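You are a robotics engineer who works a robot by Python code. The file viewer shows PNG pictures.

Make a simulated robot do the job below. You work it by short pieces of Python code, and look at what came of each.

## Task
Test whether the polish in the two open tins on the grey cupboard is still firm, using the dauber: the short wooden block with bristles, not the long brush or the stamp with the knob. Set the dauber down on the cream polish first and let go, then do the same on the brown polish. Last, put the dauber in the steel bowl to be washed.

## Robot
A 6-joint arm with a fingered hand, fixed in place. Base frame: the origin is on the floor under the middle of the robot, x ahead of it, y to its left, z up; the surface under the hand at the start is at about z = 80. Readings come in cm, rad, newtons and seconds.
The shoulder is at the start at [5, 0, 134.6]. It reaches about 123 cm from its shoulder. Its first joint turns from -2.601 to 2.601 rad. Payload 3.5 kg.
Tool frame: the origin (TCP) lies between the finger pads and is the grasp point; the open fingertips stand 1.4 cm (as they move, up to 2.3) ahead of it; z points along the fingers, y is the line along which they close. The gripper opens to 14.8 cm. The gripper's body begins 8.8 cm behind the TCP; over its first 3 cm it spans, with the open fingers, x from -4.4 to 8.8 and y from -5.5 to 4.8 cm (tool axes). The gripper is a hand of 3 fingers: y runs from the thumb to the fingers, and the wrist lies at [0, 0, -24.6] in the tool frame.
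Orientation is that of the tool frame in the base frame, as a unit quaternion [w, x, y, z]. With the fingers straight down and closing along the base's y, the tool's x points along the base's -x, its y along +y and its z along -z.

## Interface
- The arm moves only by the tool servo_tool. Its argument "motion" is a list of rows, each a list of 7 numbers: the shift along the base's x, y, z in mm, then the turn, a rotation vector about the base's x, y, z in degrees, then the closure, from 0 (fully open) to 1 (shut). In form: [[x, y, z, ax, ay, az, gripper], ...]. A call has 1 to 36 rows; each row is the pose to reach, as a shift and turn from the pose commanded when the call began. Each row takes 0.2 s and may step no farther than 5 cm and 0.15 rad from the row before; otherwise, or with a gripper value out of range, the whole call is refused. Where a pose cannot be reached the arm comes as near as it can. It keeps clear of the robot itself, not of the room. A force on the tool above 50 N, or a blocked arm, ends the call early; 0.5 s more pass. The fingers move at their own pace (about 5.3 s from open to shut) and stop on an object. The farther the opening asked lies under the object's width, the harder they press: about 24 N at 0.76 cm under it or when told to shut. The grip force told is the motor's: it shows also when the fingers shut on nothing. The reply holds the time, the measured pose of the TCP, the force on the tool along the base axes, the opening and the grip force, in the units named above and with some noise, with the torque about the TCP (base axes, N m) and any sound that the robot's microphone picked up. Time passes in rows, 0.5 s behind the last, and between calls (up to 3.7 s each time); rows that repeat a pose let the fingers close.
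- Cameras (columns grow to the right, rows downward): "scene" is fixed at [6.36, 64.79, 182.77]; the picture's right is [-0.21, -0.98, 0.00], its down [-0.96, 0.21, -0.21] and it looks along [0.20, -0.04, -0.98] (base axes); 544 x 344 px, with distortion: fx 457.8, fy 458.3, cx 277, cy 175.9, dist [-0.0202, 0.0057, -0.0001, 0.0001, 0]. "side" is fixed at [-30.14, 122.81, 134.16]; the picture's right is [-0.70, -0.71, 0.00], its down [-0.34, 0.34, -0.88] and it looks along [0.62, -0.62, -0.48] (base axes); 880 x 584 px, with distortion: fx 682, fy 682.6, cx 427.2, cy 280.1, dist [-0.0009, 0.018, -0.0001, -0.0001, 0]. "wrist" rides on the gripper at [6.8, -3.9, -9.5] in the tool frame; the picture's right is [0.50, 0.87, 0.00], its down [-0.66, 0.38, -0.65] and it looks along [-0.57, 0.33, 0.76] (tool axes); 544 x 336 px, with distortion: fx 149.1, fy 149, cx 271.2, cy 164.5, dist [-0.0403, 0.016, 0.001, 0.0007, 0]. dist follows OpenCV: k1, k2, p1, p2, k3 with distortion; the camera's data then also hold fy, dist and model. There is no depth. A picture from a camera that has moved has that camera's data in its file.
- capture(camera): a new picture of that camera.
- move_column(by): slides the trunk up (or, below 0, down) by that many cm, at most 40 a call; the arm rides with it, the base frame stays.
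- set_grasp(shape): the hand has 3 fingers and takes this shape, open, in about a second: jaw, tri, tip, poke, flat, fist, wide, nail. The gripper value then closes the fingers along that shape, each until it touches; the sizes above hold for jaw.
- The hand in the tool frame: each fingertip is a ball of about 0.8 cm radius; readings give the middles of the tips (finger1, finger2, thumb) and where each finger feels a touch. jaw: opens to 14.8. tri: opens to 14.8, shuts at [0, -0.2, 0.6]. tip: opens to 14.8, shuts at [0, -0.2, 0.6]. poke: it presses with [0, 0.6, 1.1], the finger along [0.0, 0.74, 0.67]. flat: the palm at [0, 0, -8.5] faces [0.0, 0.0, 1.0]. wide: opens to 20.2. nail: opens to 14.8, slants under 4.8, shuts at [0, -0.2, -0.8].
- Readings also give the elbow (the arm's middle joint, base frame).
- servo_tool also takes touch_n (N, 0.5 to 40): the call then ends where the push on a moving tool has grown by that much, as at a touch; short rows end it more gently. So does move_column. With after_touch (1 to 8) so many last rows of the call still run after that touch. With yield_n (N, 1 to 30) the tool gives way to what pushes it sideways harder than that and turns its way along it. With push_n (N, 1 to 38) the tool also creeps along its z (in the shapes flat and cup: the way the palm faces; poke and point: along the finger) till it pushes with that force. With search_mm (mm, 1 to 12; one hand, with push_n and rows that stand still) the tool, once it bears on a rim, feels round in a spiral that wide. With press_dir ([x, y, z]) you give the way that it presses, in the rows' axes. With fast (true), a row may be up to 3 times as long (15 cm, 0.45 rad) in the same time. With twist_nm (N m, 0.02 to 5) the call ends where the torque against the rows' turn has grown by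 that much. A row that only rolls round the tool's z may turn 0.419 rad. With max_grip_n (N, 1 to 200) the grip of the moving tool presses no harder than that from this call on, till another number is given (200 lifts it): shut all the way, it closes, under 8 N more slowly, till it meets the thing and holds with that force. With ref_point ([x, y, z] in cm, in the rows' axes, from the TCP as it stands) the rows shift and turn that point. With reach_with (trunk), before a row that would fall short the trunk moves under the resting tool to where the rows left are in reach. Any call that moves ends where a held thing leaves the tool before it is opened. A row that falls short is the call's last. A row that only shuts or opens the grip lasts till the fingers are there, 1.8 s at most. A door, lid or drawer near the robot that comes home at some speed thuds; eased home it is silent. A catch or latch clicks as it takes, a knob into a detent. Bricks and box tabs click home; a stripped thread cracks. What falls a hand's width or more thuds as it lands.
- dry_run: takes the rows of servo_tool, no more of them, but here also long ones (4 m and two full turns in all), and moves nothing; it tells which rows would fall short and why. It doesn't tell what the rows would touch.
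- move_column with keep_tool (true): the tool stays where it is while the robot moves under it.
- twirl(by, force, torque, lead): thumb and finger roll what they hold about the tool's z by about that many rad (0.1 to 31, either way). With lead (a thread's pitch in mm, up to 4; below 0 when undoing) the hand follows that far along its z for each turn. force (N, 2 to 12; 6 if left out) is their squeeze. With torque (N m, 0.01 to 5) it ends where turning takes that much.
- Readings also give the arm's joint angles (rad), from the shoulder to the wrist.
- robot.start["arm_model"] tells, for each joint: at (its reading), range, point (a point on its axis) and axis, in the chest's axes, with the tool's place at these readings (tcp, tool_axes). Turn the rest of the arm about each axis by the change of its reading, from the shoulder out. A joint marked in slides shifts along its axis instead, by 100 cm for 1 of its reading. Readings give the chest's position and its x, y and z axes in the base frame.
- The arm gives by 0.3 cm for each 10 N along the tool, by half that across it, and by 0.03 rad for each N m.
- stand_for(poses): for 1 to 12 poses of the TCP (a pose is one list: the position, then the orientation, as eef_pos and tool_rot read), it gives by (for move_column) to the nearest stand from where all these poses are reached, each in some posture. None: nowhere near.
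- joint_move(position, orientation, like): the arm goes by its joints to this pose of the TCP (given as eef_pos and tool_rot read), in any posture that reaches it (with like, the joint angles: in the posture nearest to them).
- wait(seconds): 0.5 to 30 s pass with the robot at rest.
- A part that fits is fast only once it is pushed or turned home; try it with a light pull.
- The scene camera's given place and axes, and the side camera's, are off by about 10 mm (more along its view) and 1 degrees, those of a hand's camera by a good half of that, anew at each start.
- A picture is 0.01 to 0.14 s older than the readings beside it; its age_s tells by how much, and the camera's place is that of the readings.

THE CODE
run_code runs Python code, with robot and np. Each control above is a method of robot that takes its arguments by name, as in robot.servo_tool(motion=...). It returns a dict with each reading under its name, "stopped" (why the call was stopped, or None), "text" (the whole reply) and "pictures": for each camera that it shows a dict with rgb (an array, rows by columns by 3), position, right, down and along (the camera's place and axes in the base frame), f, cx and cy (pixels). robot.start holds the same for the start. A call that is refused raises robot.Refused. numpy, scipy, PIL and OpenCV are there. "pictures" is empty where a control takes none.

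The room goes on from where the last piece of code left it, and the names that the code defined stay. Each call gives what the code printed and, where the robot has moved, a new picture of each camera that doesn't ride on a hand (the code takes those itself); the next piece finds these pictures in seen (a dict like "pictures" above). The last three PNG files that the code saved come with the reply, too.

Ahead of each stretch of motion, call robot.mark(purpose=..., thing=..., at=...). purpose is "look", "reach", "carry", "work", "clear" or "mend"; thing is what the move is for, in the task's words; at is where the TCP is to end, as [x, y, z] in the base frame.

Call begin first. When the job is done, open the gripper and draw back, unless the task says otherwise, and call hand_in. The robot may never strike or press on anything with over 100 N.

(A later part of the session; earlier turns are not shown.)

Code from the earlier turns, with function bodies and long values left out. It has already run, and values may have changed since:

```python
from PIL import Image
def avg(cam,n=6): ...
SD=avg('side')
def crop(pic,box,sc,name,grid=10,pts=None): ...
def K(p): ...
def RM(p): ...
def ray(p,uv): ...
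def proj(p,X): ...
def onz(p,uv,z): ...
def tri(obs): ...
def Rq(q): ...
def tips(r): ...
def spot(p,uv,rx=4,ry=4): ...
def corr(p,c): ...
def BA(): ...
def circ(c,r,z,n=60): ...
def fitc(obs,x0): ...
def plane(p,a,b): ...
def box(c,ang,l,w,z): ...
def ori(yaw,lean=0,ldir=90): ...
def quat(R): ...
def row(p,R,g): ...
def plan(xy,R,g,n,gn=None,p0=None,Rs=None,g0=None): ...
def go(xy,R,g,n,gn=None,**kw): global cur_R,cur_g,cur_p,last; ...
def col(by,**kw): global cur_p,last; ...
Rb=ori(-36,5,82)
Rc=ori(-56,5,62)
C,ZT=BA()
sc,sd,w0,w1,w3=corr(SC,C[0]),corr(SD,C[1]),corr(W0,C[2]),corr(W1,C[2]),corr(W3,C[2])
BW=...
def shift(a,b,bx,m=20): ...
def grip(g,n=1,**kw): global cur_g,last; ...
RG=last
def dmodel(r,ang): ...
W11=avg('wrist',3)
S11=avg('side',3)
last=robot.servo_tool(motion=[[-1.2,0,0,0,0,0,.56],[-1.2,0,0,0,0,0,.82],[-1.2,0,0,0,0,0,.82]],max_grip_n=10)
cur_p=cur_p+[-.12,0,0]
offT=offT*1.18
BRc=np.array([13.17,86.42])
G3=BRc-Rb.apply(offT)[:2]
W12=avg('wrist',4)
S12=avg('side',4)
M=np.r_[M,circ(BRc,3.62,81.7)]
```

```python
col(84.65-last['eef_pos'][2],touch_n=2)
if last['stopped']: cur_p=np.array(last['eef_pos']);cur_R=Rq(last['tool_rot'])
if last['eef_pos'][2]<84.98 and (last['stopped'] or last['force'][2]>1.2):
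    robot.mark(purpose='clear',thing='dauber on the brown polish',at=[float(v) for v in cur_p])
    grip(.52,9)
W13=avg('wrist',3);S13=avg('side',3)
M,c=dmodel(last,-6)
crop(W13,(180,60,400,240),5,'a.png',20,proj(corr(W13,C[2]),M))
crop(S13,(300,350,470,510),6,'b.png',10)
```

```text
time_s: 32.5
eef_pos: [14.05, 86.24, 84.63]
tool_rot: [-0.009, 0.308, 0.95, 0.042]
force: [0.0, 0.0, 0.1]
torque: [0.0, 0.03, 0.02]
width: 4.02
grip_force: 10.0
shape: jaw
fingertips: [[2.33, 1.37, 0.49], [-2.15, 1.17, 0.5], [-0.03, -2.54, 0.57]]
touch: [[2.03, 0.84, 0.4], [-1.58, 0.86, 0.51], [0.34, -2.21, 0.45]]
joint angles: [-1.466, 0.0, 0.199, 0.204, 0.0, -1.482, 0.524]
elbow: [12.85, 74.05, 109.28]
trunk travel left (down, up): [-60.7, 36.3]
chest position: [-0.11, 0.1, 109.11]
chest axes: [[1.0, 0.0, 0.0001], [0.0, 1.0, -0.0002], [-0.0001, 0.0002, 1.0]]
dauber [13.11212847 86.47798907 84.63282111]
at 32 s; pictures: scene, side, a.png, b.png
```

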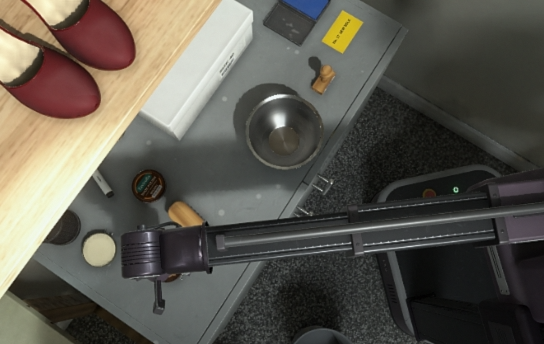

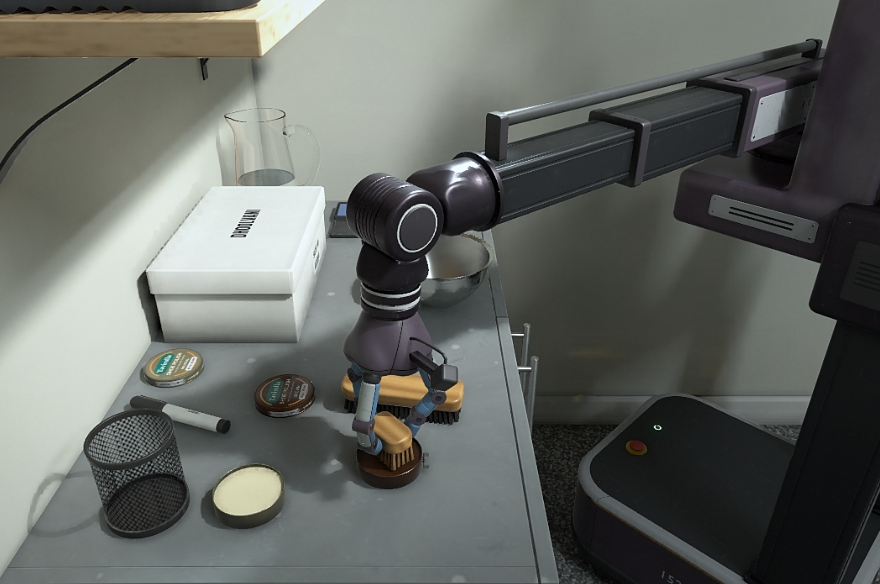

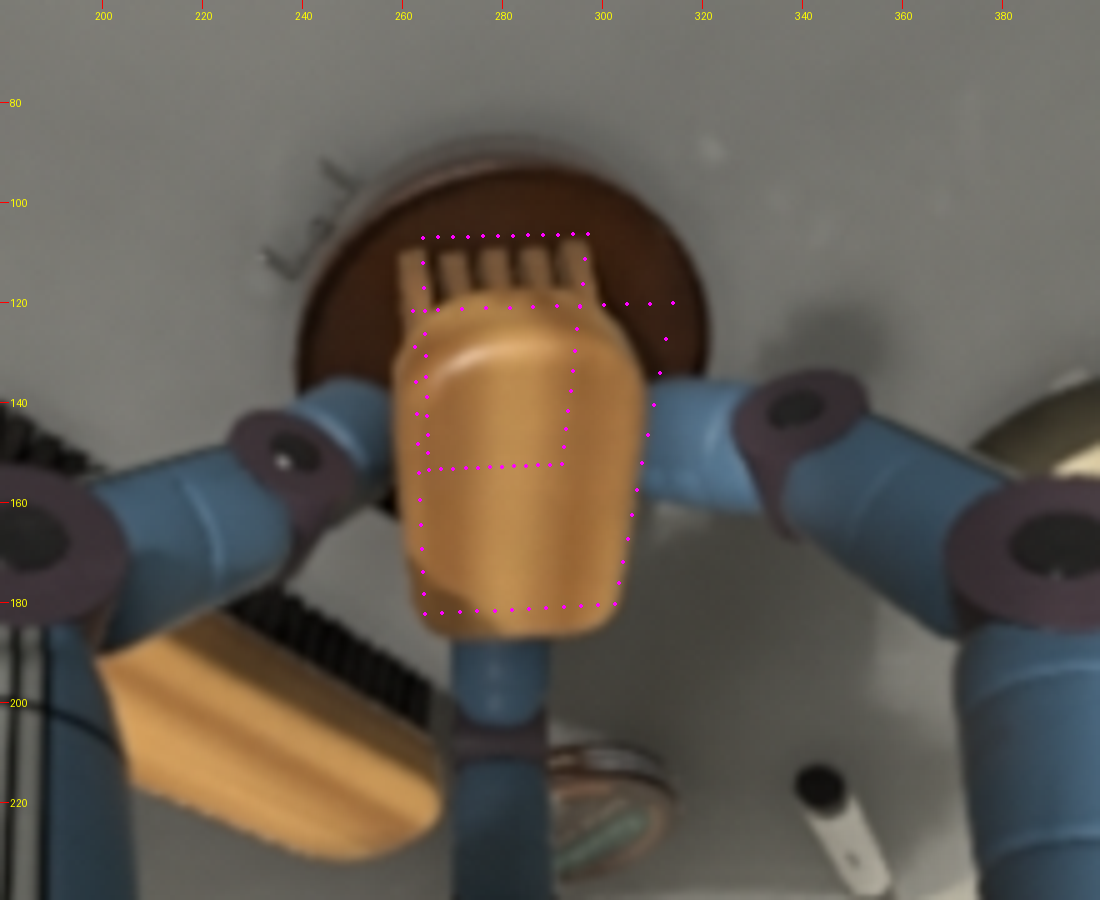

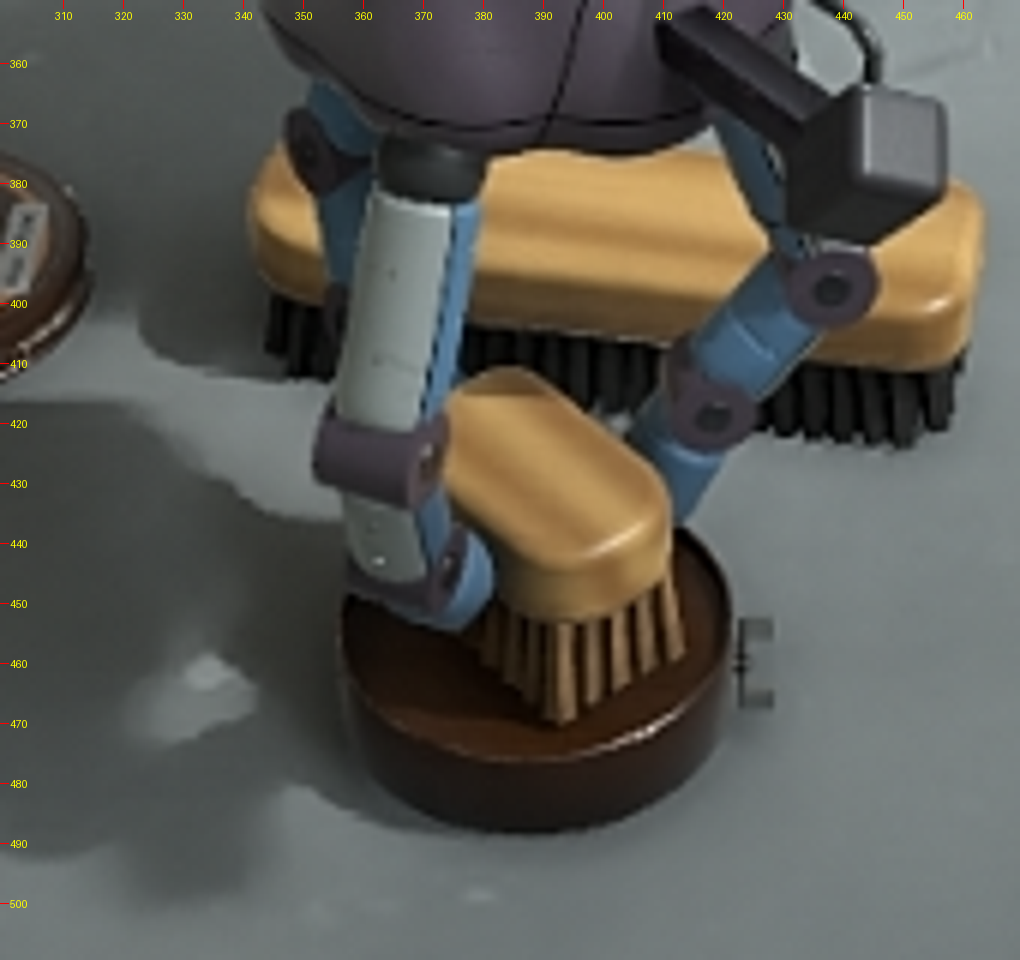

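```python
col(-.3,touch_n=2)
if last['stopped']: cur_p=np.array(last['eef_pos']);cur_R=Rq(last['tool_rot'])
if (last['stopped'] or last['force'][2]>1.2):
    robot.mark(purpose='clear',thing='dauber on the brown polish',at=[float(v) for v in cur_p])
    grip(.52,9)
W13=avg('wrist',3);S13=avg('side',3)
M,c=dmodel(last,-6)
crop(W13,(180,60,400,240),5,'a.png',20,proj(corr(W13,C[2]),M))
crop(S13,(300,350,470,510),6,'b.png',10)
```

```text
time_s: 33.5
eef_pos: [14.1, 86.07, 84.55]
tool_rot: [-0.009, 0.309, 0.95, 0.042]
force: [-0.1, 0.2, 0.4]
torque: [0.04, 0.02, 0.03]
width: 4.04
grip_force: 7.9
shape: jaw
fingertips: [[2.33, 1.37, 0.49], [-2.15, 1.17, 0.5], [-0.03, -2.54, 0.57]]
touch: [[1.93, 0.8, 0.55], [-1.59, 0.74, 0.47], [0.32, -2.13, 0.41]]
joint angles: [-1.466, 0.0, 0.201, 0.204, 0.0, -1.484, 0.522]
elbow: [12.66, 74.21, 108.83]
trunk travel left (down, up): [-60.5, 36.5]
chest position: [0.01, -0.0, 109.12]
chest axes: [[1.0, 0.0, 0.0], [0.0, 1.0, -0.0002], [0.0, 0.0002, 1.0]]
stopped: the force on the tool changed by as much as was asked; the commanded pose is now the measured one
time_s: 36.5
eef_pos: [14.11, 86.07, 84.56]
tool_rot: [-0.009, 0.309, 0.95, 0.043]
force: [0.5, -0.3, 0.5]
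mean force: [-0.11, 0.02, 0.13]
torque: [0.01, -0.05, -0.02]
width: 7.07
grip_force: 0.1
shape: jaw
fingertips: [[3.85, 2.21, 0.56], [-3.72, 2.02, 0.58], [-0.06, -4.39, 0.55]]
joint angles: [-1.466, 0.0, 0.199, 0.204, 0.0, -1.482, 0.524]
elbow: [12.66, 74.21, 108.83]
joints allow a turn about the tool's z of: [2.443, -3.491]
trunk travel left (down, up): [-60.5, 36.5]
chest position: [0.01, -0.01, 109.13]
chest axes: [[1.0, 0.0, 0.0001], [0.0, 1.0, -0.0002], [-0.0001, 0.0002, 1.0]]
dauber [13.17258537 86.309783   84.56277185]
at 37 s; pictures: scene, side, a.png, b.png
```

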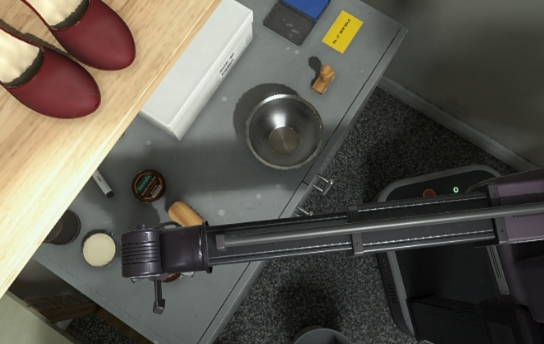

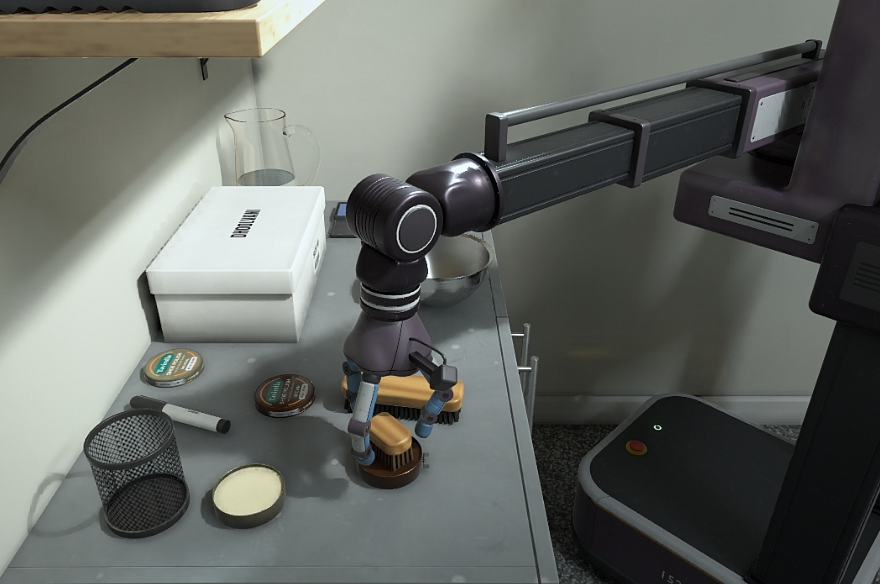

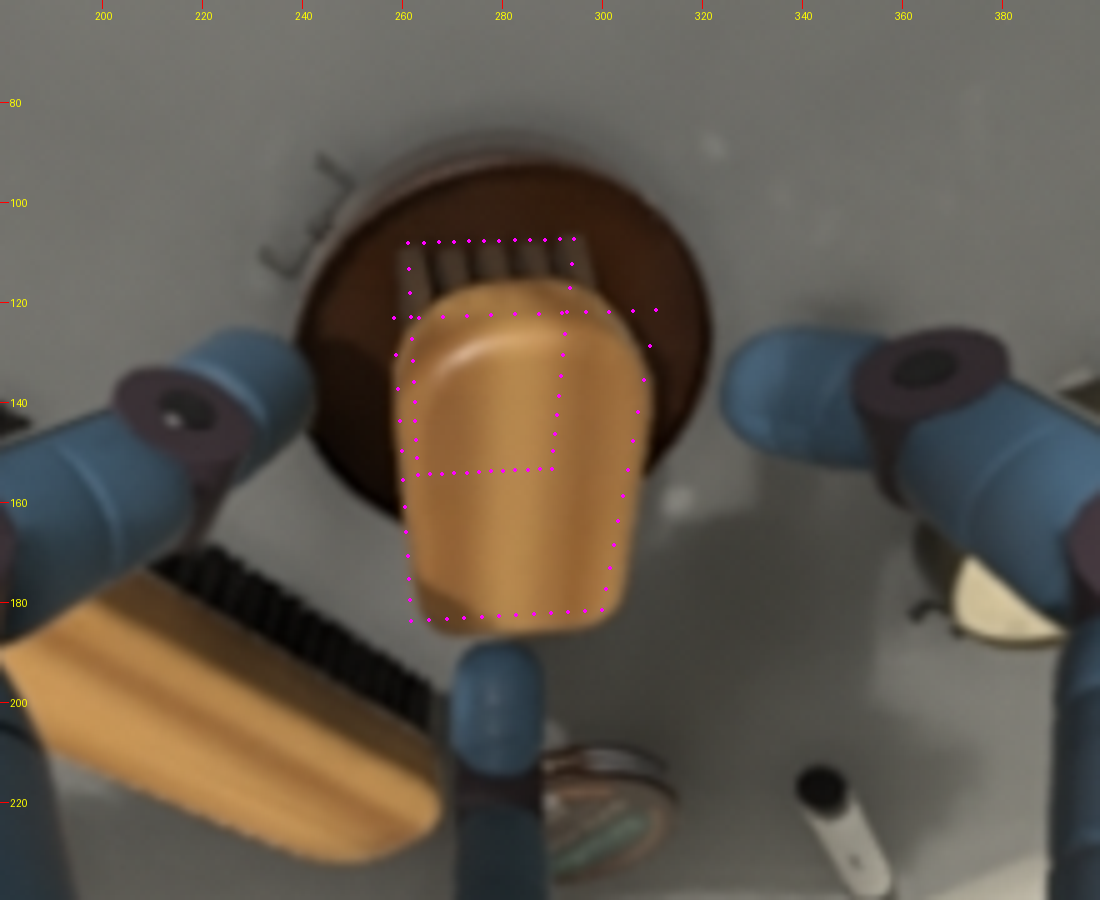

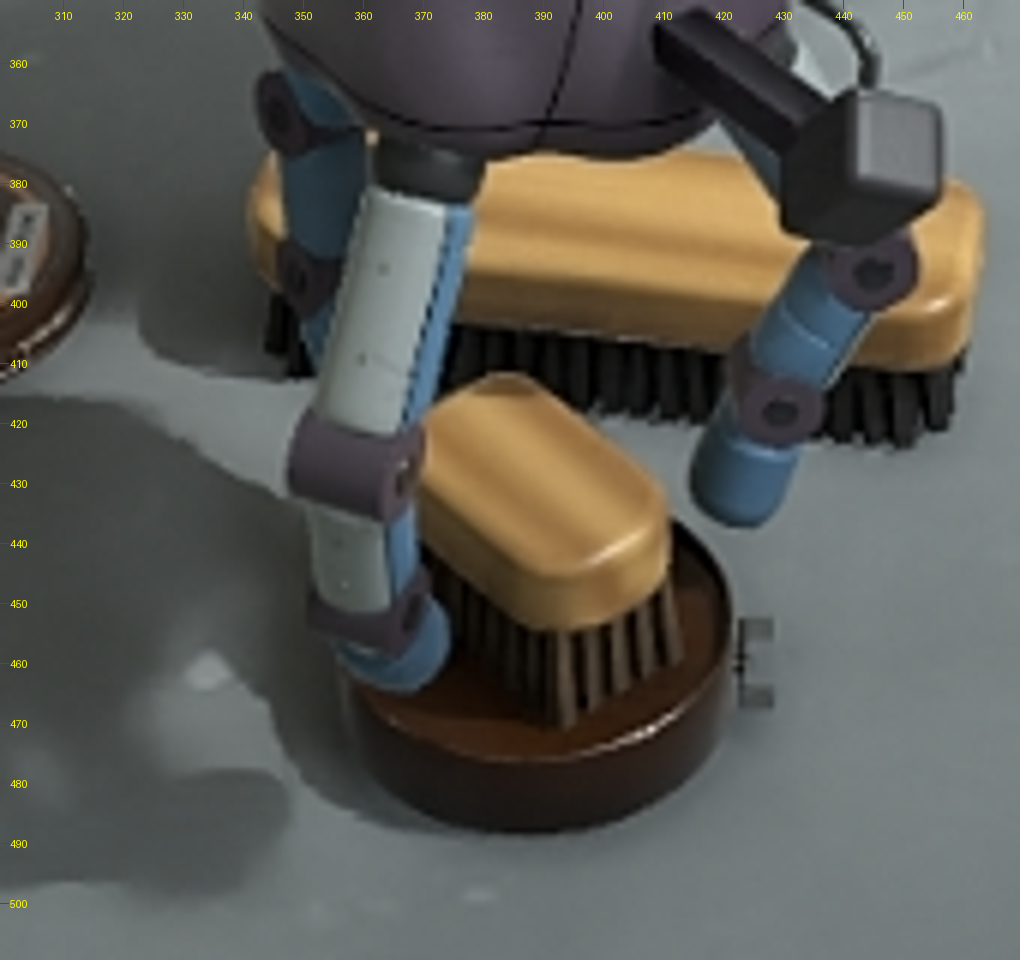

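```python
Rg=Rq(RG['tool_rot']);pg=np.array(RG['eef_pos'])
er=Rg.apply([-.866,.5,0]);ez=Rg.apply([0,0,1]);en=np.cross(er,ez);en*=np.sign(en@(sd['position']-pg))
for n,uv in dict(c_dist=(437.7,441.3),c_mid=(427.7,414.5),o_dist=(425.7,436.3),o_mid=(421,409.5)).items():
    d=ray(sd,uv);X=sd['position']+d*(en@(pg+en*.9-sd['position']))/(en@d);print(n,round(er@(X-pg),2),round(ez@(X-pg),2))
BWc=np.array([35.5,55.7])
for uv in [(389,266),(394,277),(402,287),(412,295),(488,268),(483,280),(475,291),(466,298)]:
    d=ray(sd,uv);o=sd['position'];print(uv,[round(float(np.linalg.norm(onz(sd,uv,z)[:2]-BW[0][:2])),1) for z in (80,81,82,83,84,85,86,87)])
SCn=avg('scene',3)
crop(SCn,(235,85,335,180),9,'a.png',10,proj(sc,np.r_[circ(BWc,8.5,87.7),circ(BWc,7.7,87.7),circ(BWc,3.3,80)]))
```

```text
c_dist 3.96 -1.1
c_mid 5.26 -4.13
o_dist 5.38 -1.26
o_mid 6.05 -4.51
(389, 266) [13.2, 11.7, 10.3, 9.2, 8.3, 7.8, 7.8, 8.2]
(394, 277) [9.6, 8.4, 7.6, 7.1, 7.1, 7.5, 8.4, 9.5]
(402, 287) [6.5, 5.9, 5.8, 6.3, 7.2, 8.3, 9.7, 11.2]
(412, 295) [4.2, 4.5, 5.4, 6.6, 8.0, 9.5, 11.1, 12.7]
(488, 268) [12.7, 11.2, 9.9, 8.9, 8.1, 7.7, 7.9, 8.4]
(483, 280) [9.0, 8.0, 7.3, 7.0, 7.2, 7.9, 8.8, 10.1]
(475, 291) [6.1, 5.8, 6.1, 6.8, 7.9, 9.2, 10.6, 12.1]
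(466, 298) [4.5, 5.0, 6.1, 7.3, 8.8, 10.3, 11.9, 13.5]
at 37 s; pictures: a.png
```

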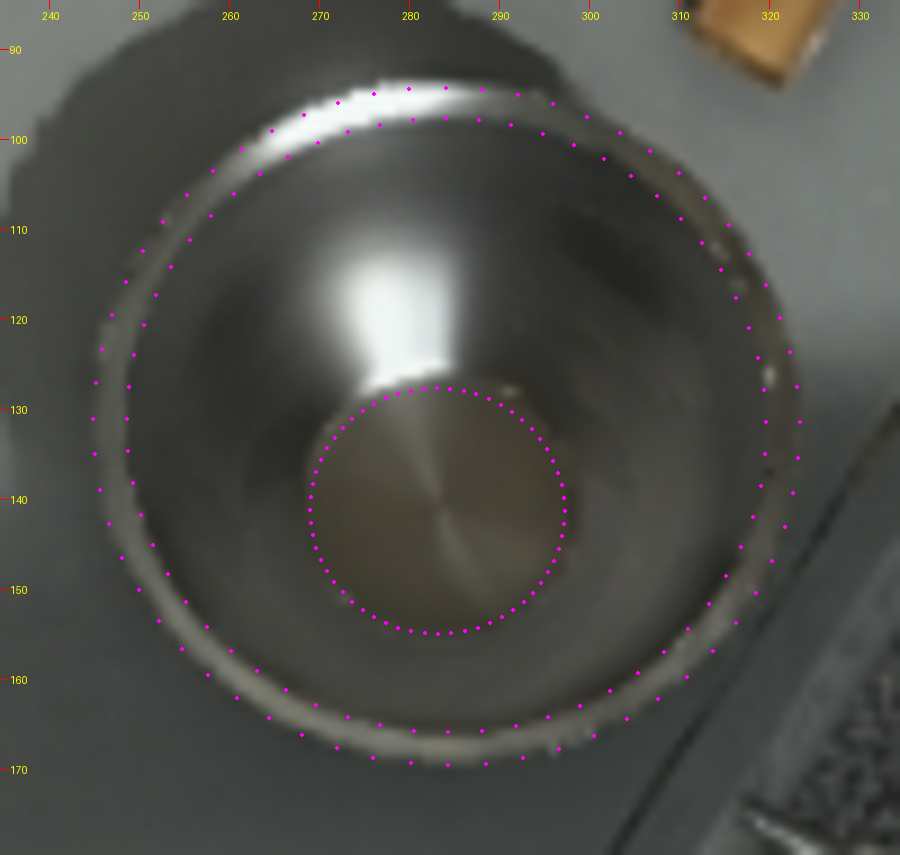

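```python
robot.mark(purpose='reach',thing='dauber',at=[float(v) for v in cur_p])
grip(.82,2,max_grip_n=10)
assert not last['stopped'] and 3.5<last['width']<4.4 and last['grip_force']>4
BWc=np.array([35.55,55.65])
u=lambda a:np.array([np.cos(np.radians(a)),np.sin(np.radians(a))])
G4=BWc+.45*u(-26)+.15*u(62)
robot.mark(purpose='carry',thing='dauber into the steel bowl',at=[float(G4[0]),float(G4[1]),83.3])
col(93.4-last['eef_pos'][2])
assert not last['stopped'] and last['width']>3.4
go(G4,Rc,.82,16)
W14=avg('wrist',4);S14=avg('side',4)
M,c=dmodel(last,-26)
M=np.r_[M,circ(BWc,8.5,87.7),circ(BWc,3.5,80),tips(last)]
crop(W14,(140,10,420,240),4,'a.png',20,proj(corr(W14,C[2]),M))
crop(S14,(360,140,530,320),5,'b.png',10,proj(sd,M))
```

```text
time_s: 38.1
eef_pos: [14.11, 86.07, 84.56]
tool_rot: [-0.009, 0.309, 0.95, 0.043]
force: [-0.3, -0.3, 0.0]
mean force: [-0.07, -0.1, 0.2]
torque: [0.02, 0.0, -0.01]
width: 3.94
grip_force: 6.8
shape: jaw
fingertips: [[2.32, 1.47, 0.48], [-2.02, 1.18, 0.52], [0.04, -2.68, 0.55]]
touch: [[1.95, 0.97, 0.58], [-1.5, 0.82, 0.56], [0.26, -2.11, 0.56]]
joint angles: [-1.466, 0.0, 0.199, 0.204, 0.0, -1.482, 0.524]
elbow: [12.66, 74.21, 108.83]
joints allow a turn about the tool's z of: [2.443, -3.491]
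trunk travel left (down, up): [-60.5, 36.5]
chest position: [0.01, -0.01, 109.13]
chest axes: [[1.0, 0.0, 0.0001], [0.0, 1.0, -0.0002], [-0.0001, 0.0002, 1.0]]
time_s: 39.6
eef_pos: [14.1, 86.19, 93.42]
tool_rot: [-0.009, 0.309, 0.95, 0.043]
force: [0.5, -0.3, 0.2]
torque: [-0.02, 0.0, 0.03]
width: 3.9
grip_force: 7.2
shape: jaw
fingertips: [[2.45, 1.28, 0.49], [-2.02, 1.18, 0.52], [0.04, -2.68, 0.55]]
touch: [[2.09, 0.78, 0.48], [-1.45, 0.84, 0.53], [0.25, -2.14, 0.64]]
joint angles: [-1.466, 0.0, 0.201, 0.204, 0.0, -1.482, 0.524]
elbow: [12.72, 74.11, 118.19]
trunk travel left (down, up): [-69.4, 27.6]
chest position: [-0.05, 0.03, 117.86]
chest axes: [[1.0, 0.0, 0.0001], [0.0, 1.0, -0.0002], [-0.0001, 0.0002, 1.0]]
time_s: 42.6
eef_pos: [33.06, 59.62, 93.41]
tool_rot: [-0.001, 0.449, 0.892, 0.045]
force: [-0.1, 0.0, 0.0]
torque: [0.01, -0.01, 0.01]
width: 4.05
grip_force: 10.3
shape: jaw
fingertips: [[2.3, 1.35, 0.56], [-1.98, 1.12, 0.53], [0.04, -2.68, 0.55]]
touch: [[2.12, 0.83, 0.39], [-1.52, 0.77, 0.51], [0.3, -2.13, 0.46]]
joint angles: [-1.129, 0.0, 0.096, 0.099, 0.0, -1.482, 0.49]
elbow: [27.9, 48.26, 118.13]
out of reach, approached as far as the arm can: row 13 (row 13: the arm can't take that pose from this posture; short by 1.3 cm and 0.017 rad)
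joints allow a turn about the tool's z of: [2.443, -3.491]
trunk travel left (down, up): [-69.4, 27.6]
chest position: [-0.04, 0.03, 117.88]
chest axes: [[1.0, 0.0, 0.0], [0.0, 1.0, -0.0002], [0.0, 0.0002, 1.0]]
dauber [32.23726703 60.12927413 93.41028812]
at 43 s; pictures: scene, side, a.png, b.png
```

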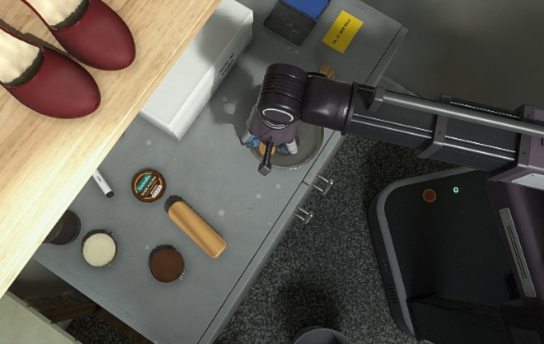

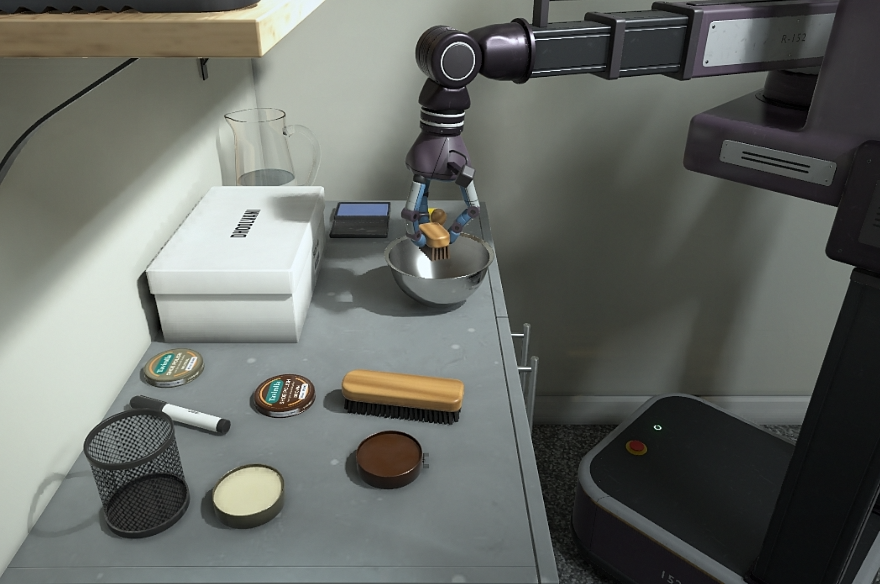

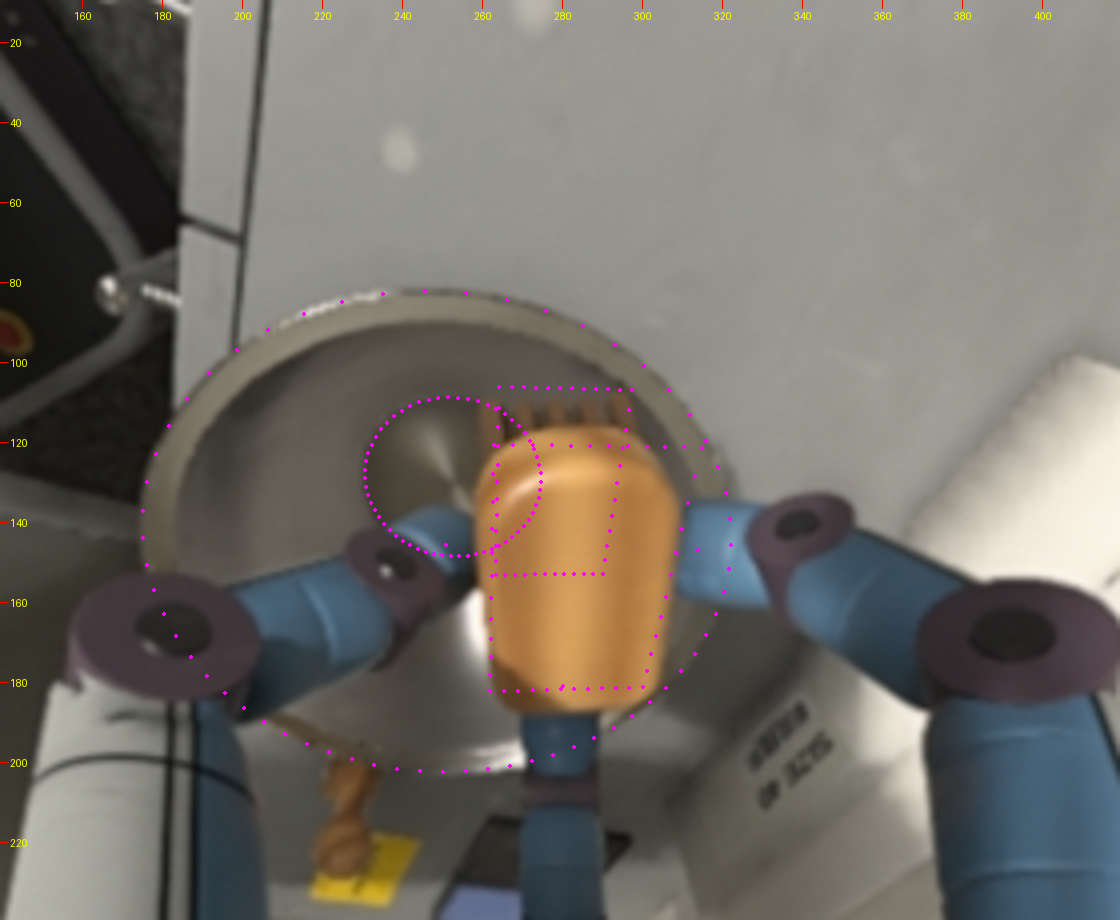

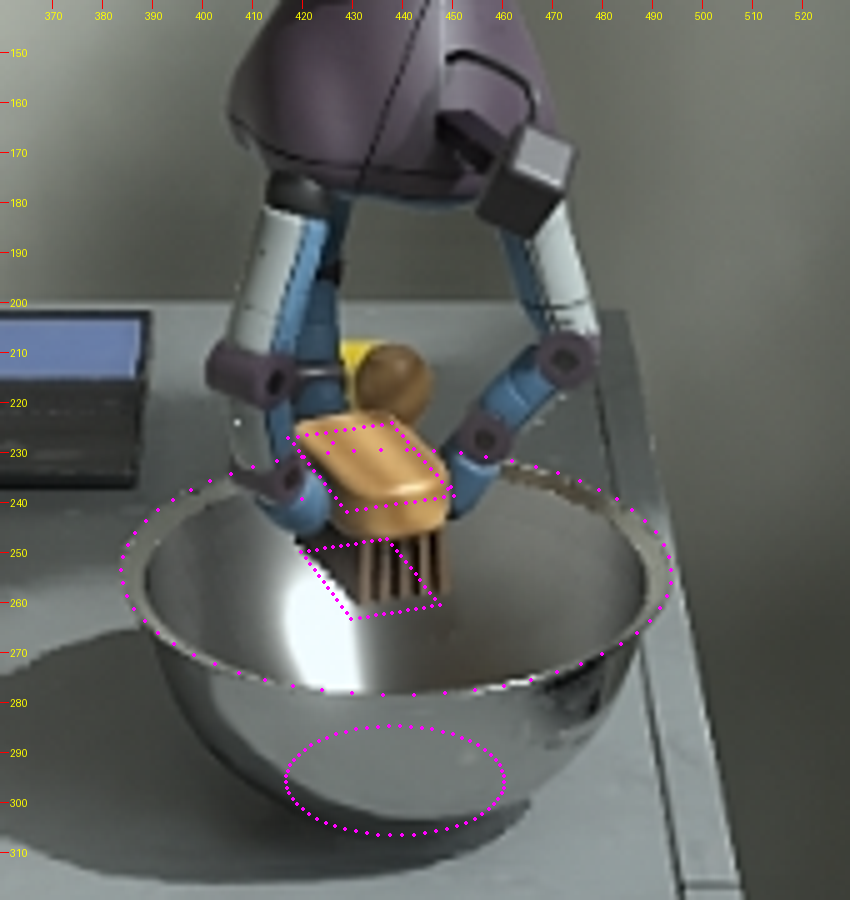

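```python
cur_p=np.array(last['eef_pos']);cur_R=Rq(last['tool_rot'])
print(tips(last).round(2))
print(robot.dry_run(motion=[[0,0,0,0,0,0,.82]])['text'])
for n in (4,6):
    rows,p=plan(G4,Rc,.82,n);print(p,robot.dry_run(motion=rows)['text'])
for dz in (-10,10): print(robot.dry_run(motion=[[0,0,dz,0,0,0,.82]])['text'])
```

```text
[[32.79 62.31 93.06]
 [35.16 58.74 92.89]
 [30.91 58.11 92.65]]
every row is in reach
fingertips at the last pose, as now bent (base frame): [[33.1, 62.1, 93.4], [35.5, 58.5, 93.2], [31.3, 58.0, 93.0]]
[36.02487806 55.58517512 93.4038605 ] every row is in reach
fingertips at the last pose, as now bent (base frame): [[36.1, 58.1, 93.4], [38.4, 54.4, 93.2], [34.2, 54.0, 93.0]]
[36.02487806 55.58517512 93.4038605 ] every row is in reach
fingertips at the last pose, as now bent (base frame): [[36.1, 58.1, 93.4], [38.4, 54.4, 93.2], [34.2, 54.0, 93.0]]
would fall short: row 1 (row 1: the arm can't take that pose from this posture; short by 0.9 cm and 0.0 rad; no clear posture reaches the last pose from here; with reach_with the robot looks for a place from which the rows are in reach)
fingertips at the last pose, as now bent (base frame): [[33.1, 62.1, 92.4], [35.5, 58.5, 92.2], [31.3, 58.0, 92.0]]
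would fall short: row 1 (row 1: the arm can't take that pose from this posture; short by 1.1 cm and 0.0 rad; no clear posture reaches the last pose from here; it does with the tool turned by [0.262, -0.035, 0.0] rad about the base axes; with reach_with the robot looks for a place from which the rows are in reach)
fingertips at the last pose, as now bent (base frame): [[33.1, 62.1, 94.4], [35.5, 58.5, 94.2], [31.3, 58.0, 94.0]]
at 43 s; pictures: scene, side
```

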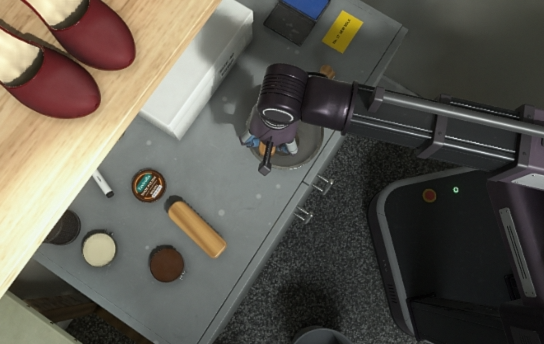

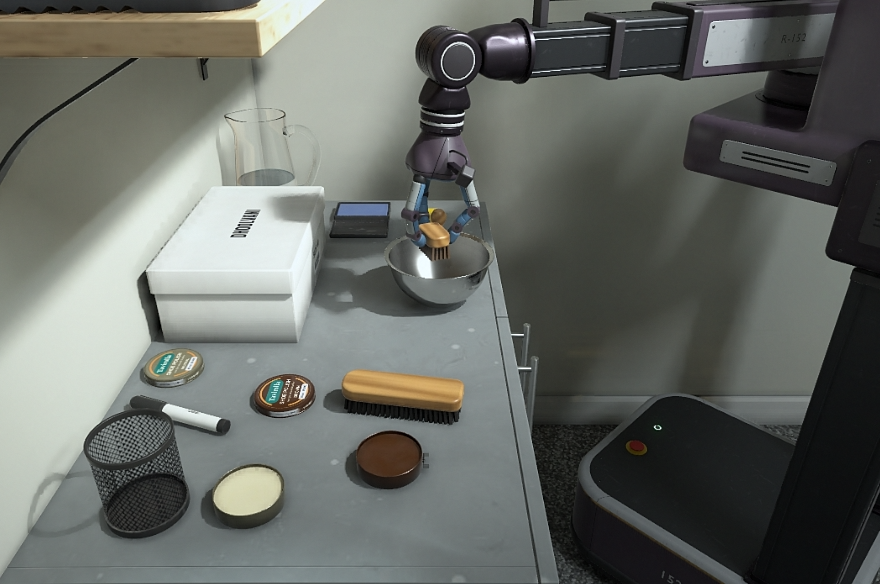

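```python
pm=np.array(last['eef_pos']);cur_p=pm+[.35,-.19,.3]
rows,p=plan(G4,Rc,.82,5,p0=np.r_[cur_p[:2],pm[2]])
t=robot.dry_run(motion=rows)['text'];print(t);assert t.startswith('every')
robot.mark(purpose='carry',thing='dauber into the steel bowl',at=[float(G4[0]),float(G4[1]),83.3])
last=robot.servo_tool(motion=rows);print(last['text']);cur_p,cur_R=p,Rc
if np.linalg.norm(np.array(last['eef_pos'][:2])-G4)<.3 and not last['stopped']:
    col(82.9-last['eef_pos'][2],touch_n=2.5)
W15=avg('wrist',4);S15=avg('side',4)
M,c=dmodel(last,-26)
M=np.r_[circ(BWc,8.5,87.7),circ(BWc,3.5,80),tips(last)]
crop(W15,(120,10,440,280),4,'a.png',20,proj(corr(W15,C[2]),M))
crop(S15,(360,140,530,320),5,'b.png',10,proj(sd,M))
```

```text
every row is in reach
fingertips at the last pose, as now bent (base frame): [[35.8, 58.3, 93.1], [38.0, 54.6, 92.9], [33.8, 54.2, 92.7]]
time_s: 44.1
eef_pos: [35.8, 55.58, 93.44]
tool_rot: [-0.002, 0.469, 0.882, 0.044]
force: [-0.2, -0.4, 0.1]
torque: [-0.01, 0.03, 0.0]
width: 4.0
grip_force: 8.5
shape: jaw
fingertips: [[2.3, 1.35, 0.56], [-1.98, 1.12, 0.53], [0.04, -2.68, 0.55]]
touch: [[2.13, 0.81, 0.36], [-1.53, 0.78, 0.52], [0.26, -2.06, 0.5]]
joint angles: [-1.061, 0.0, 0.086, 0.089, 0.003, -1.484, 0.469]
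elbow: [29.74, 44.94, 117.91]
joints allow a turn about the tool's z of: [2.443, -3.491]
trunk travel left (down, up): [-69.4, 27.6]
chest position: [-0.05, 0.03, 117.88]
chest axes: [[1.0, 0.0, 0.0001], [0.0, 1.0, -0.0002], [-0.0001, 0.0002, 1.0]]
time_s: 50.8
eef_pos: [35.88, 55.48, 83.42]
tool_rot: [-0.002, 0.469, 0.882, 0.044]
force: [-0.5, 0.5, 1.3]
torque: [0.0, 0.05, -0.01]
width: 3.82
grip_force: 7.6
shape: jaw
fingertips: [[2.37, 1.24, 0.49], [-2.08, 1.12, 0.54], [-0.03, -2.44, 0.52]]
touch: [[2.14, 0.78, 0.51], [-1.68, 0.82, 0.49], [0.3, -2.04, 0.46]]
joint angles: [-1.061, 0.0, 0.086, 0.089, 0.003, -1.484, 0.469]
elbow: [30.03, 44.88, 107.84]
trunk travel left (down, up): [-59.3, 37.7]
chest position: [-0.12, 0.0, 107.7]
chest axes: [[1.0, 0.0, 0.0001], [0.0, 1.0, -0.0001], [-0.0001, 0.0001, 1.0]]
stopped: the force on the tool changed by as much as was asked; the commanded pose is now the measured one
dauber [35.08079613 56.02544249 83.42392791]
at 51 s; pictures: scene, side, a.png, b.png
```

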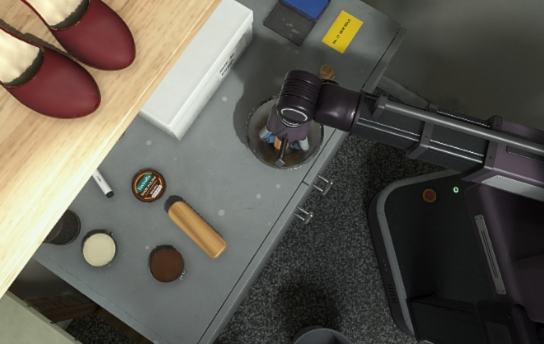

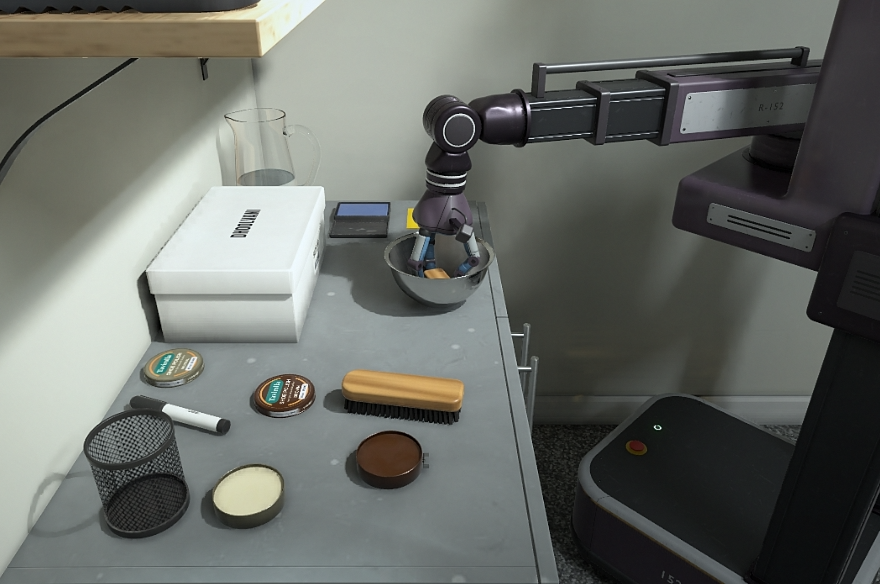

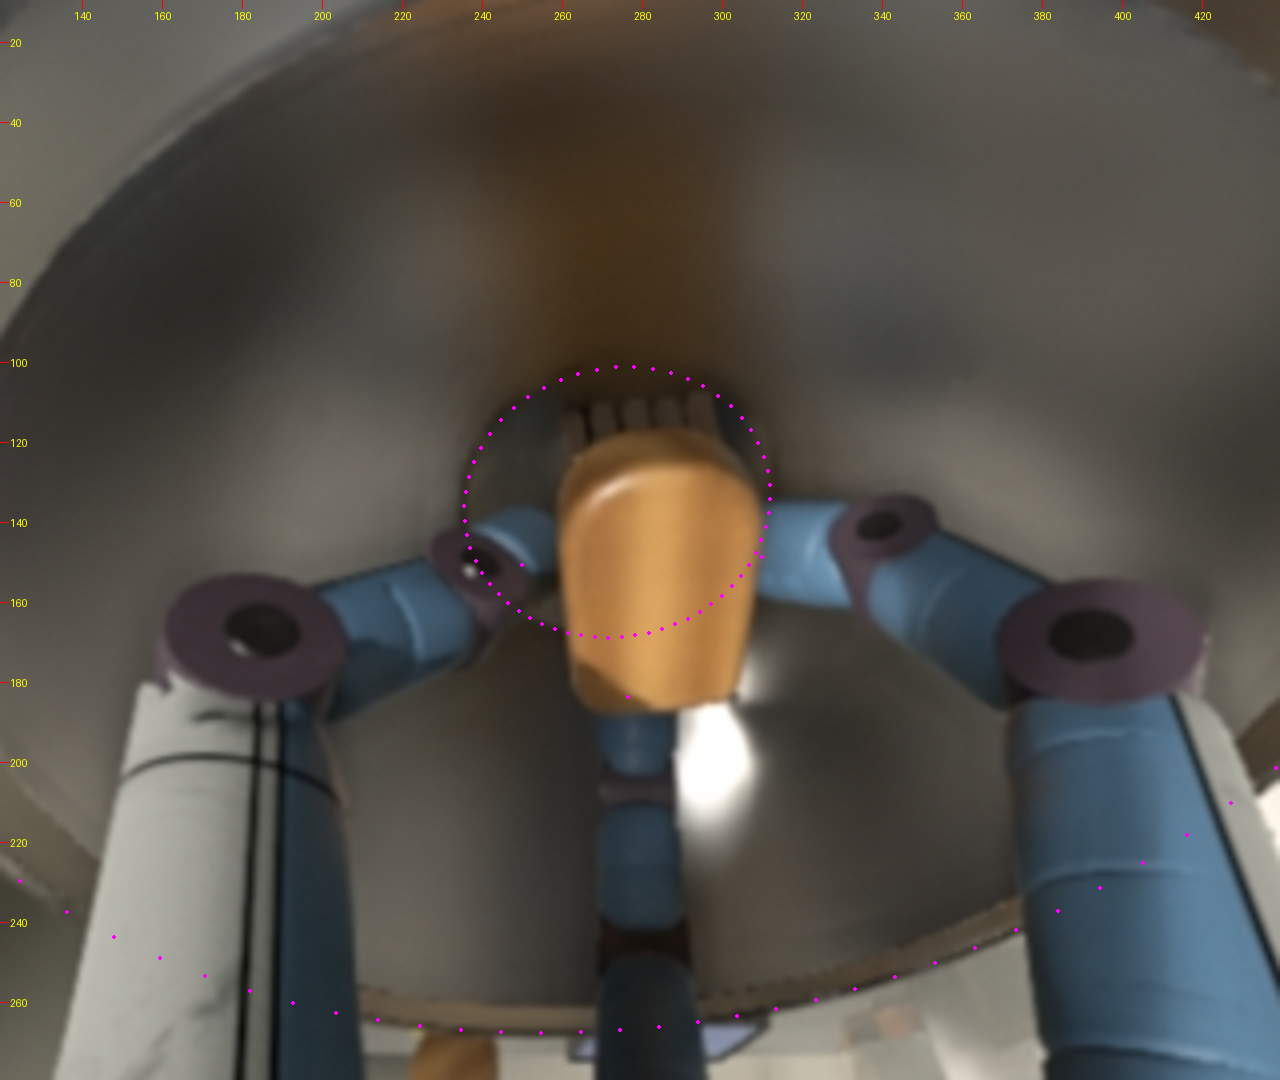

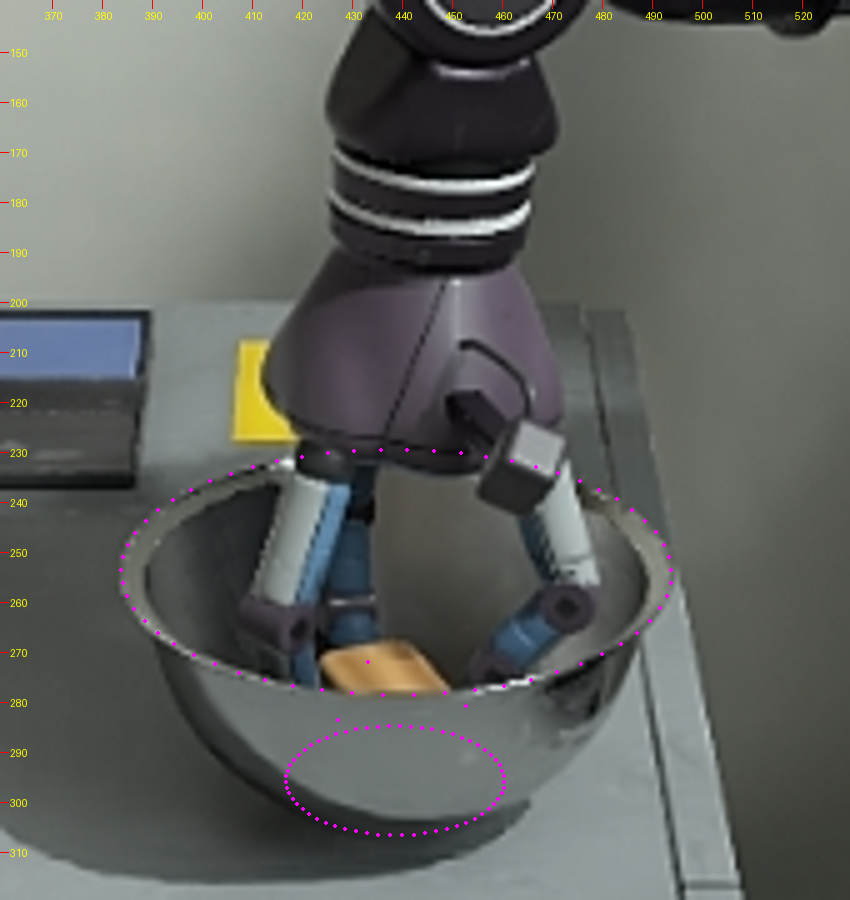

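```python
cur_p=np.array(last['eef_pos']);cur_R=Rq(last['tool_rot'])
G5=cur_p[:2]-7*u(61)
robot.mark(purpose='clear',thing='dauber in the steel bowl',at=[float(G5[0]),float(G5[1]),102.])
grip(.63,1)
assert not last['stopped'] and last['width']>5
col(102-last['eef_pos'][2])
assert not last['stopped']
go(G5,cur_R,0.,12)
W16=avg('wrist',4);S16=avg('side',4);C16=avg('scene',4)
crop(W16,(140,40,420,260),4,'a.png',20)
crop(C16,(220,70,350,190),7,'b.png',10)
Image.fromarray(((S16['rgb'].astype(float)+SD['rgb'])/2).astype(np.uint8)).crop((0,100,580,584)).resize((1160,968)).save('c.png')
```

```text
time_s: 52.2
eef_pos: [35.88, 55.48, 83.42]
tool_rot: [0.0, 0.469, 0.882, 0.043]
force: [-0.5, -0.3, 0.2]
mean force: [-0.23, 0.15, 0.7]
torque: [0.04, 0.0, -0.01]
width: 5.45
grip_force: 0.1
shape: jaw
fingertips: [[3.07, 1.75, 0.59], [-3.09, 1.86, 0.62], [0.0, -3.43, 0.55]]
joint angles: [-1.063, 0.0, 0.086, 0.089, 0.003, -1.484, 0.469]
elbow: [30.03, 44.88, 107.84]
joints allow a turn about the tool's z of: [2.443, -3.491]
trunk travel left (down, up): [-59.3, 37.7]
chest position: [-0.12, 0.01, 107.7]
chest axes: [[1.0, 0.0, 0.0], [0.0, 1.0, -0.0001], [0.0, 0.0001, 1.0]]
time_s: 54.8
eef_pos: [35.79, 55.49, 101.95]
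tool_rot: [-0.001, 0.47, 0.882, 0.044]
force: [-0.6, -0.4, 0.2]
torque: [-0.02, 0.0, -0.03]
width: 5.42
grip_force: 0.1
shape: jaw
fingertips: [[3.07, 1.75, 0.59], [-3.09, 1.86, 0.62], [0.0, -3.43, 0.55]]
joint angles: [-1.063, 0.0, 0.086, 0.089, 0.003, -1.484, 0.469]
elbow: [30.16, 44.97, 126.32]
trunk travel left (down, up): [-77.9, 19.1]
chest position: [0.13, 0.11, 126.33]
chest axes: [[1.0, 0.0, 0.0001], [0.0, 1.0, -0.0002], [-0.0001, 0.0002, 1.0]]
time_s: 57.8
eef_pos: [32.54, 49.46, 101.93]
tool_rot: [0.0, 0.47, 0.882, 0.043]
force: [-0.7, -0.2, 0.9]
torque: [-0.03, -0.02, 0.01]
width: 14.42
grip_force: 0.0
shape: jaw
fingertips: [[7.08, 4.08, 0.66], [-6.99, 3.91, 0.54], [-0.02, -8.17, 0.58]]
joint angles: [-1.059, 0.0, 0.051, 0.054, 0.003, -1.484, 0.468]
elbow: [26.83, 38.6, 126.33]
joints allow a turn about the tool's z of: [2.443, -3.491]
trunk travel left (down, up): [-77.9, 19.1]
chest position: [0.13, 0.1, 126.32]
chest axes: [[1.0, 0.0, 0.0001], [0.0, 1.0, -0.0001], [-0.0001, 0.0001, 1.0]]
at 58 s; pictures: scene, side, a.png, b.png, c.png
```

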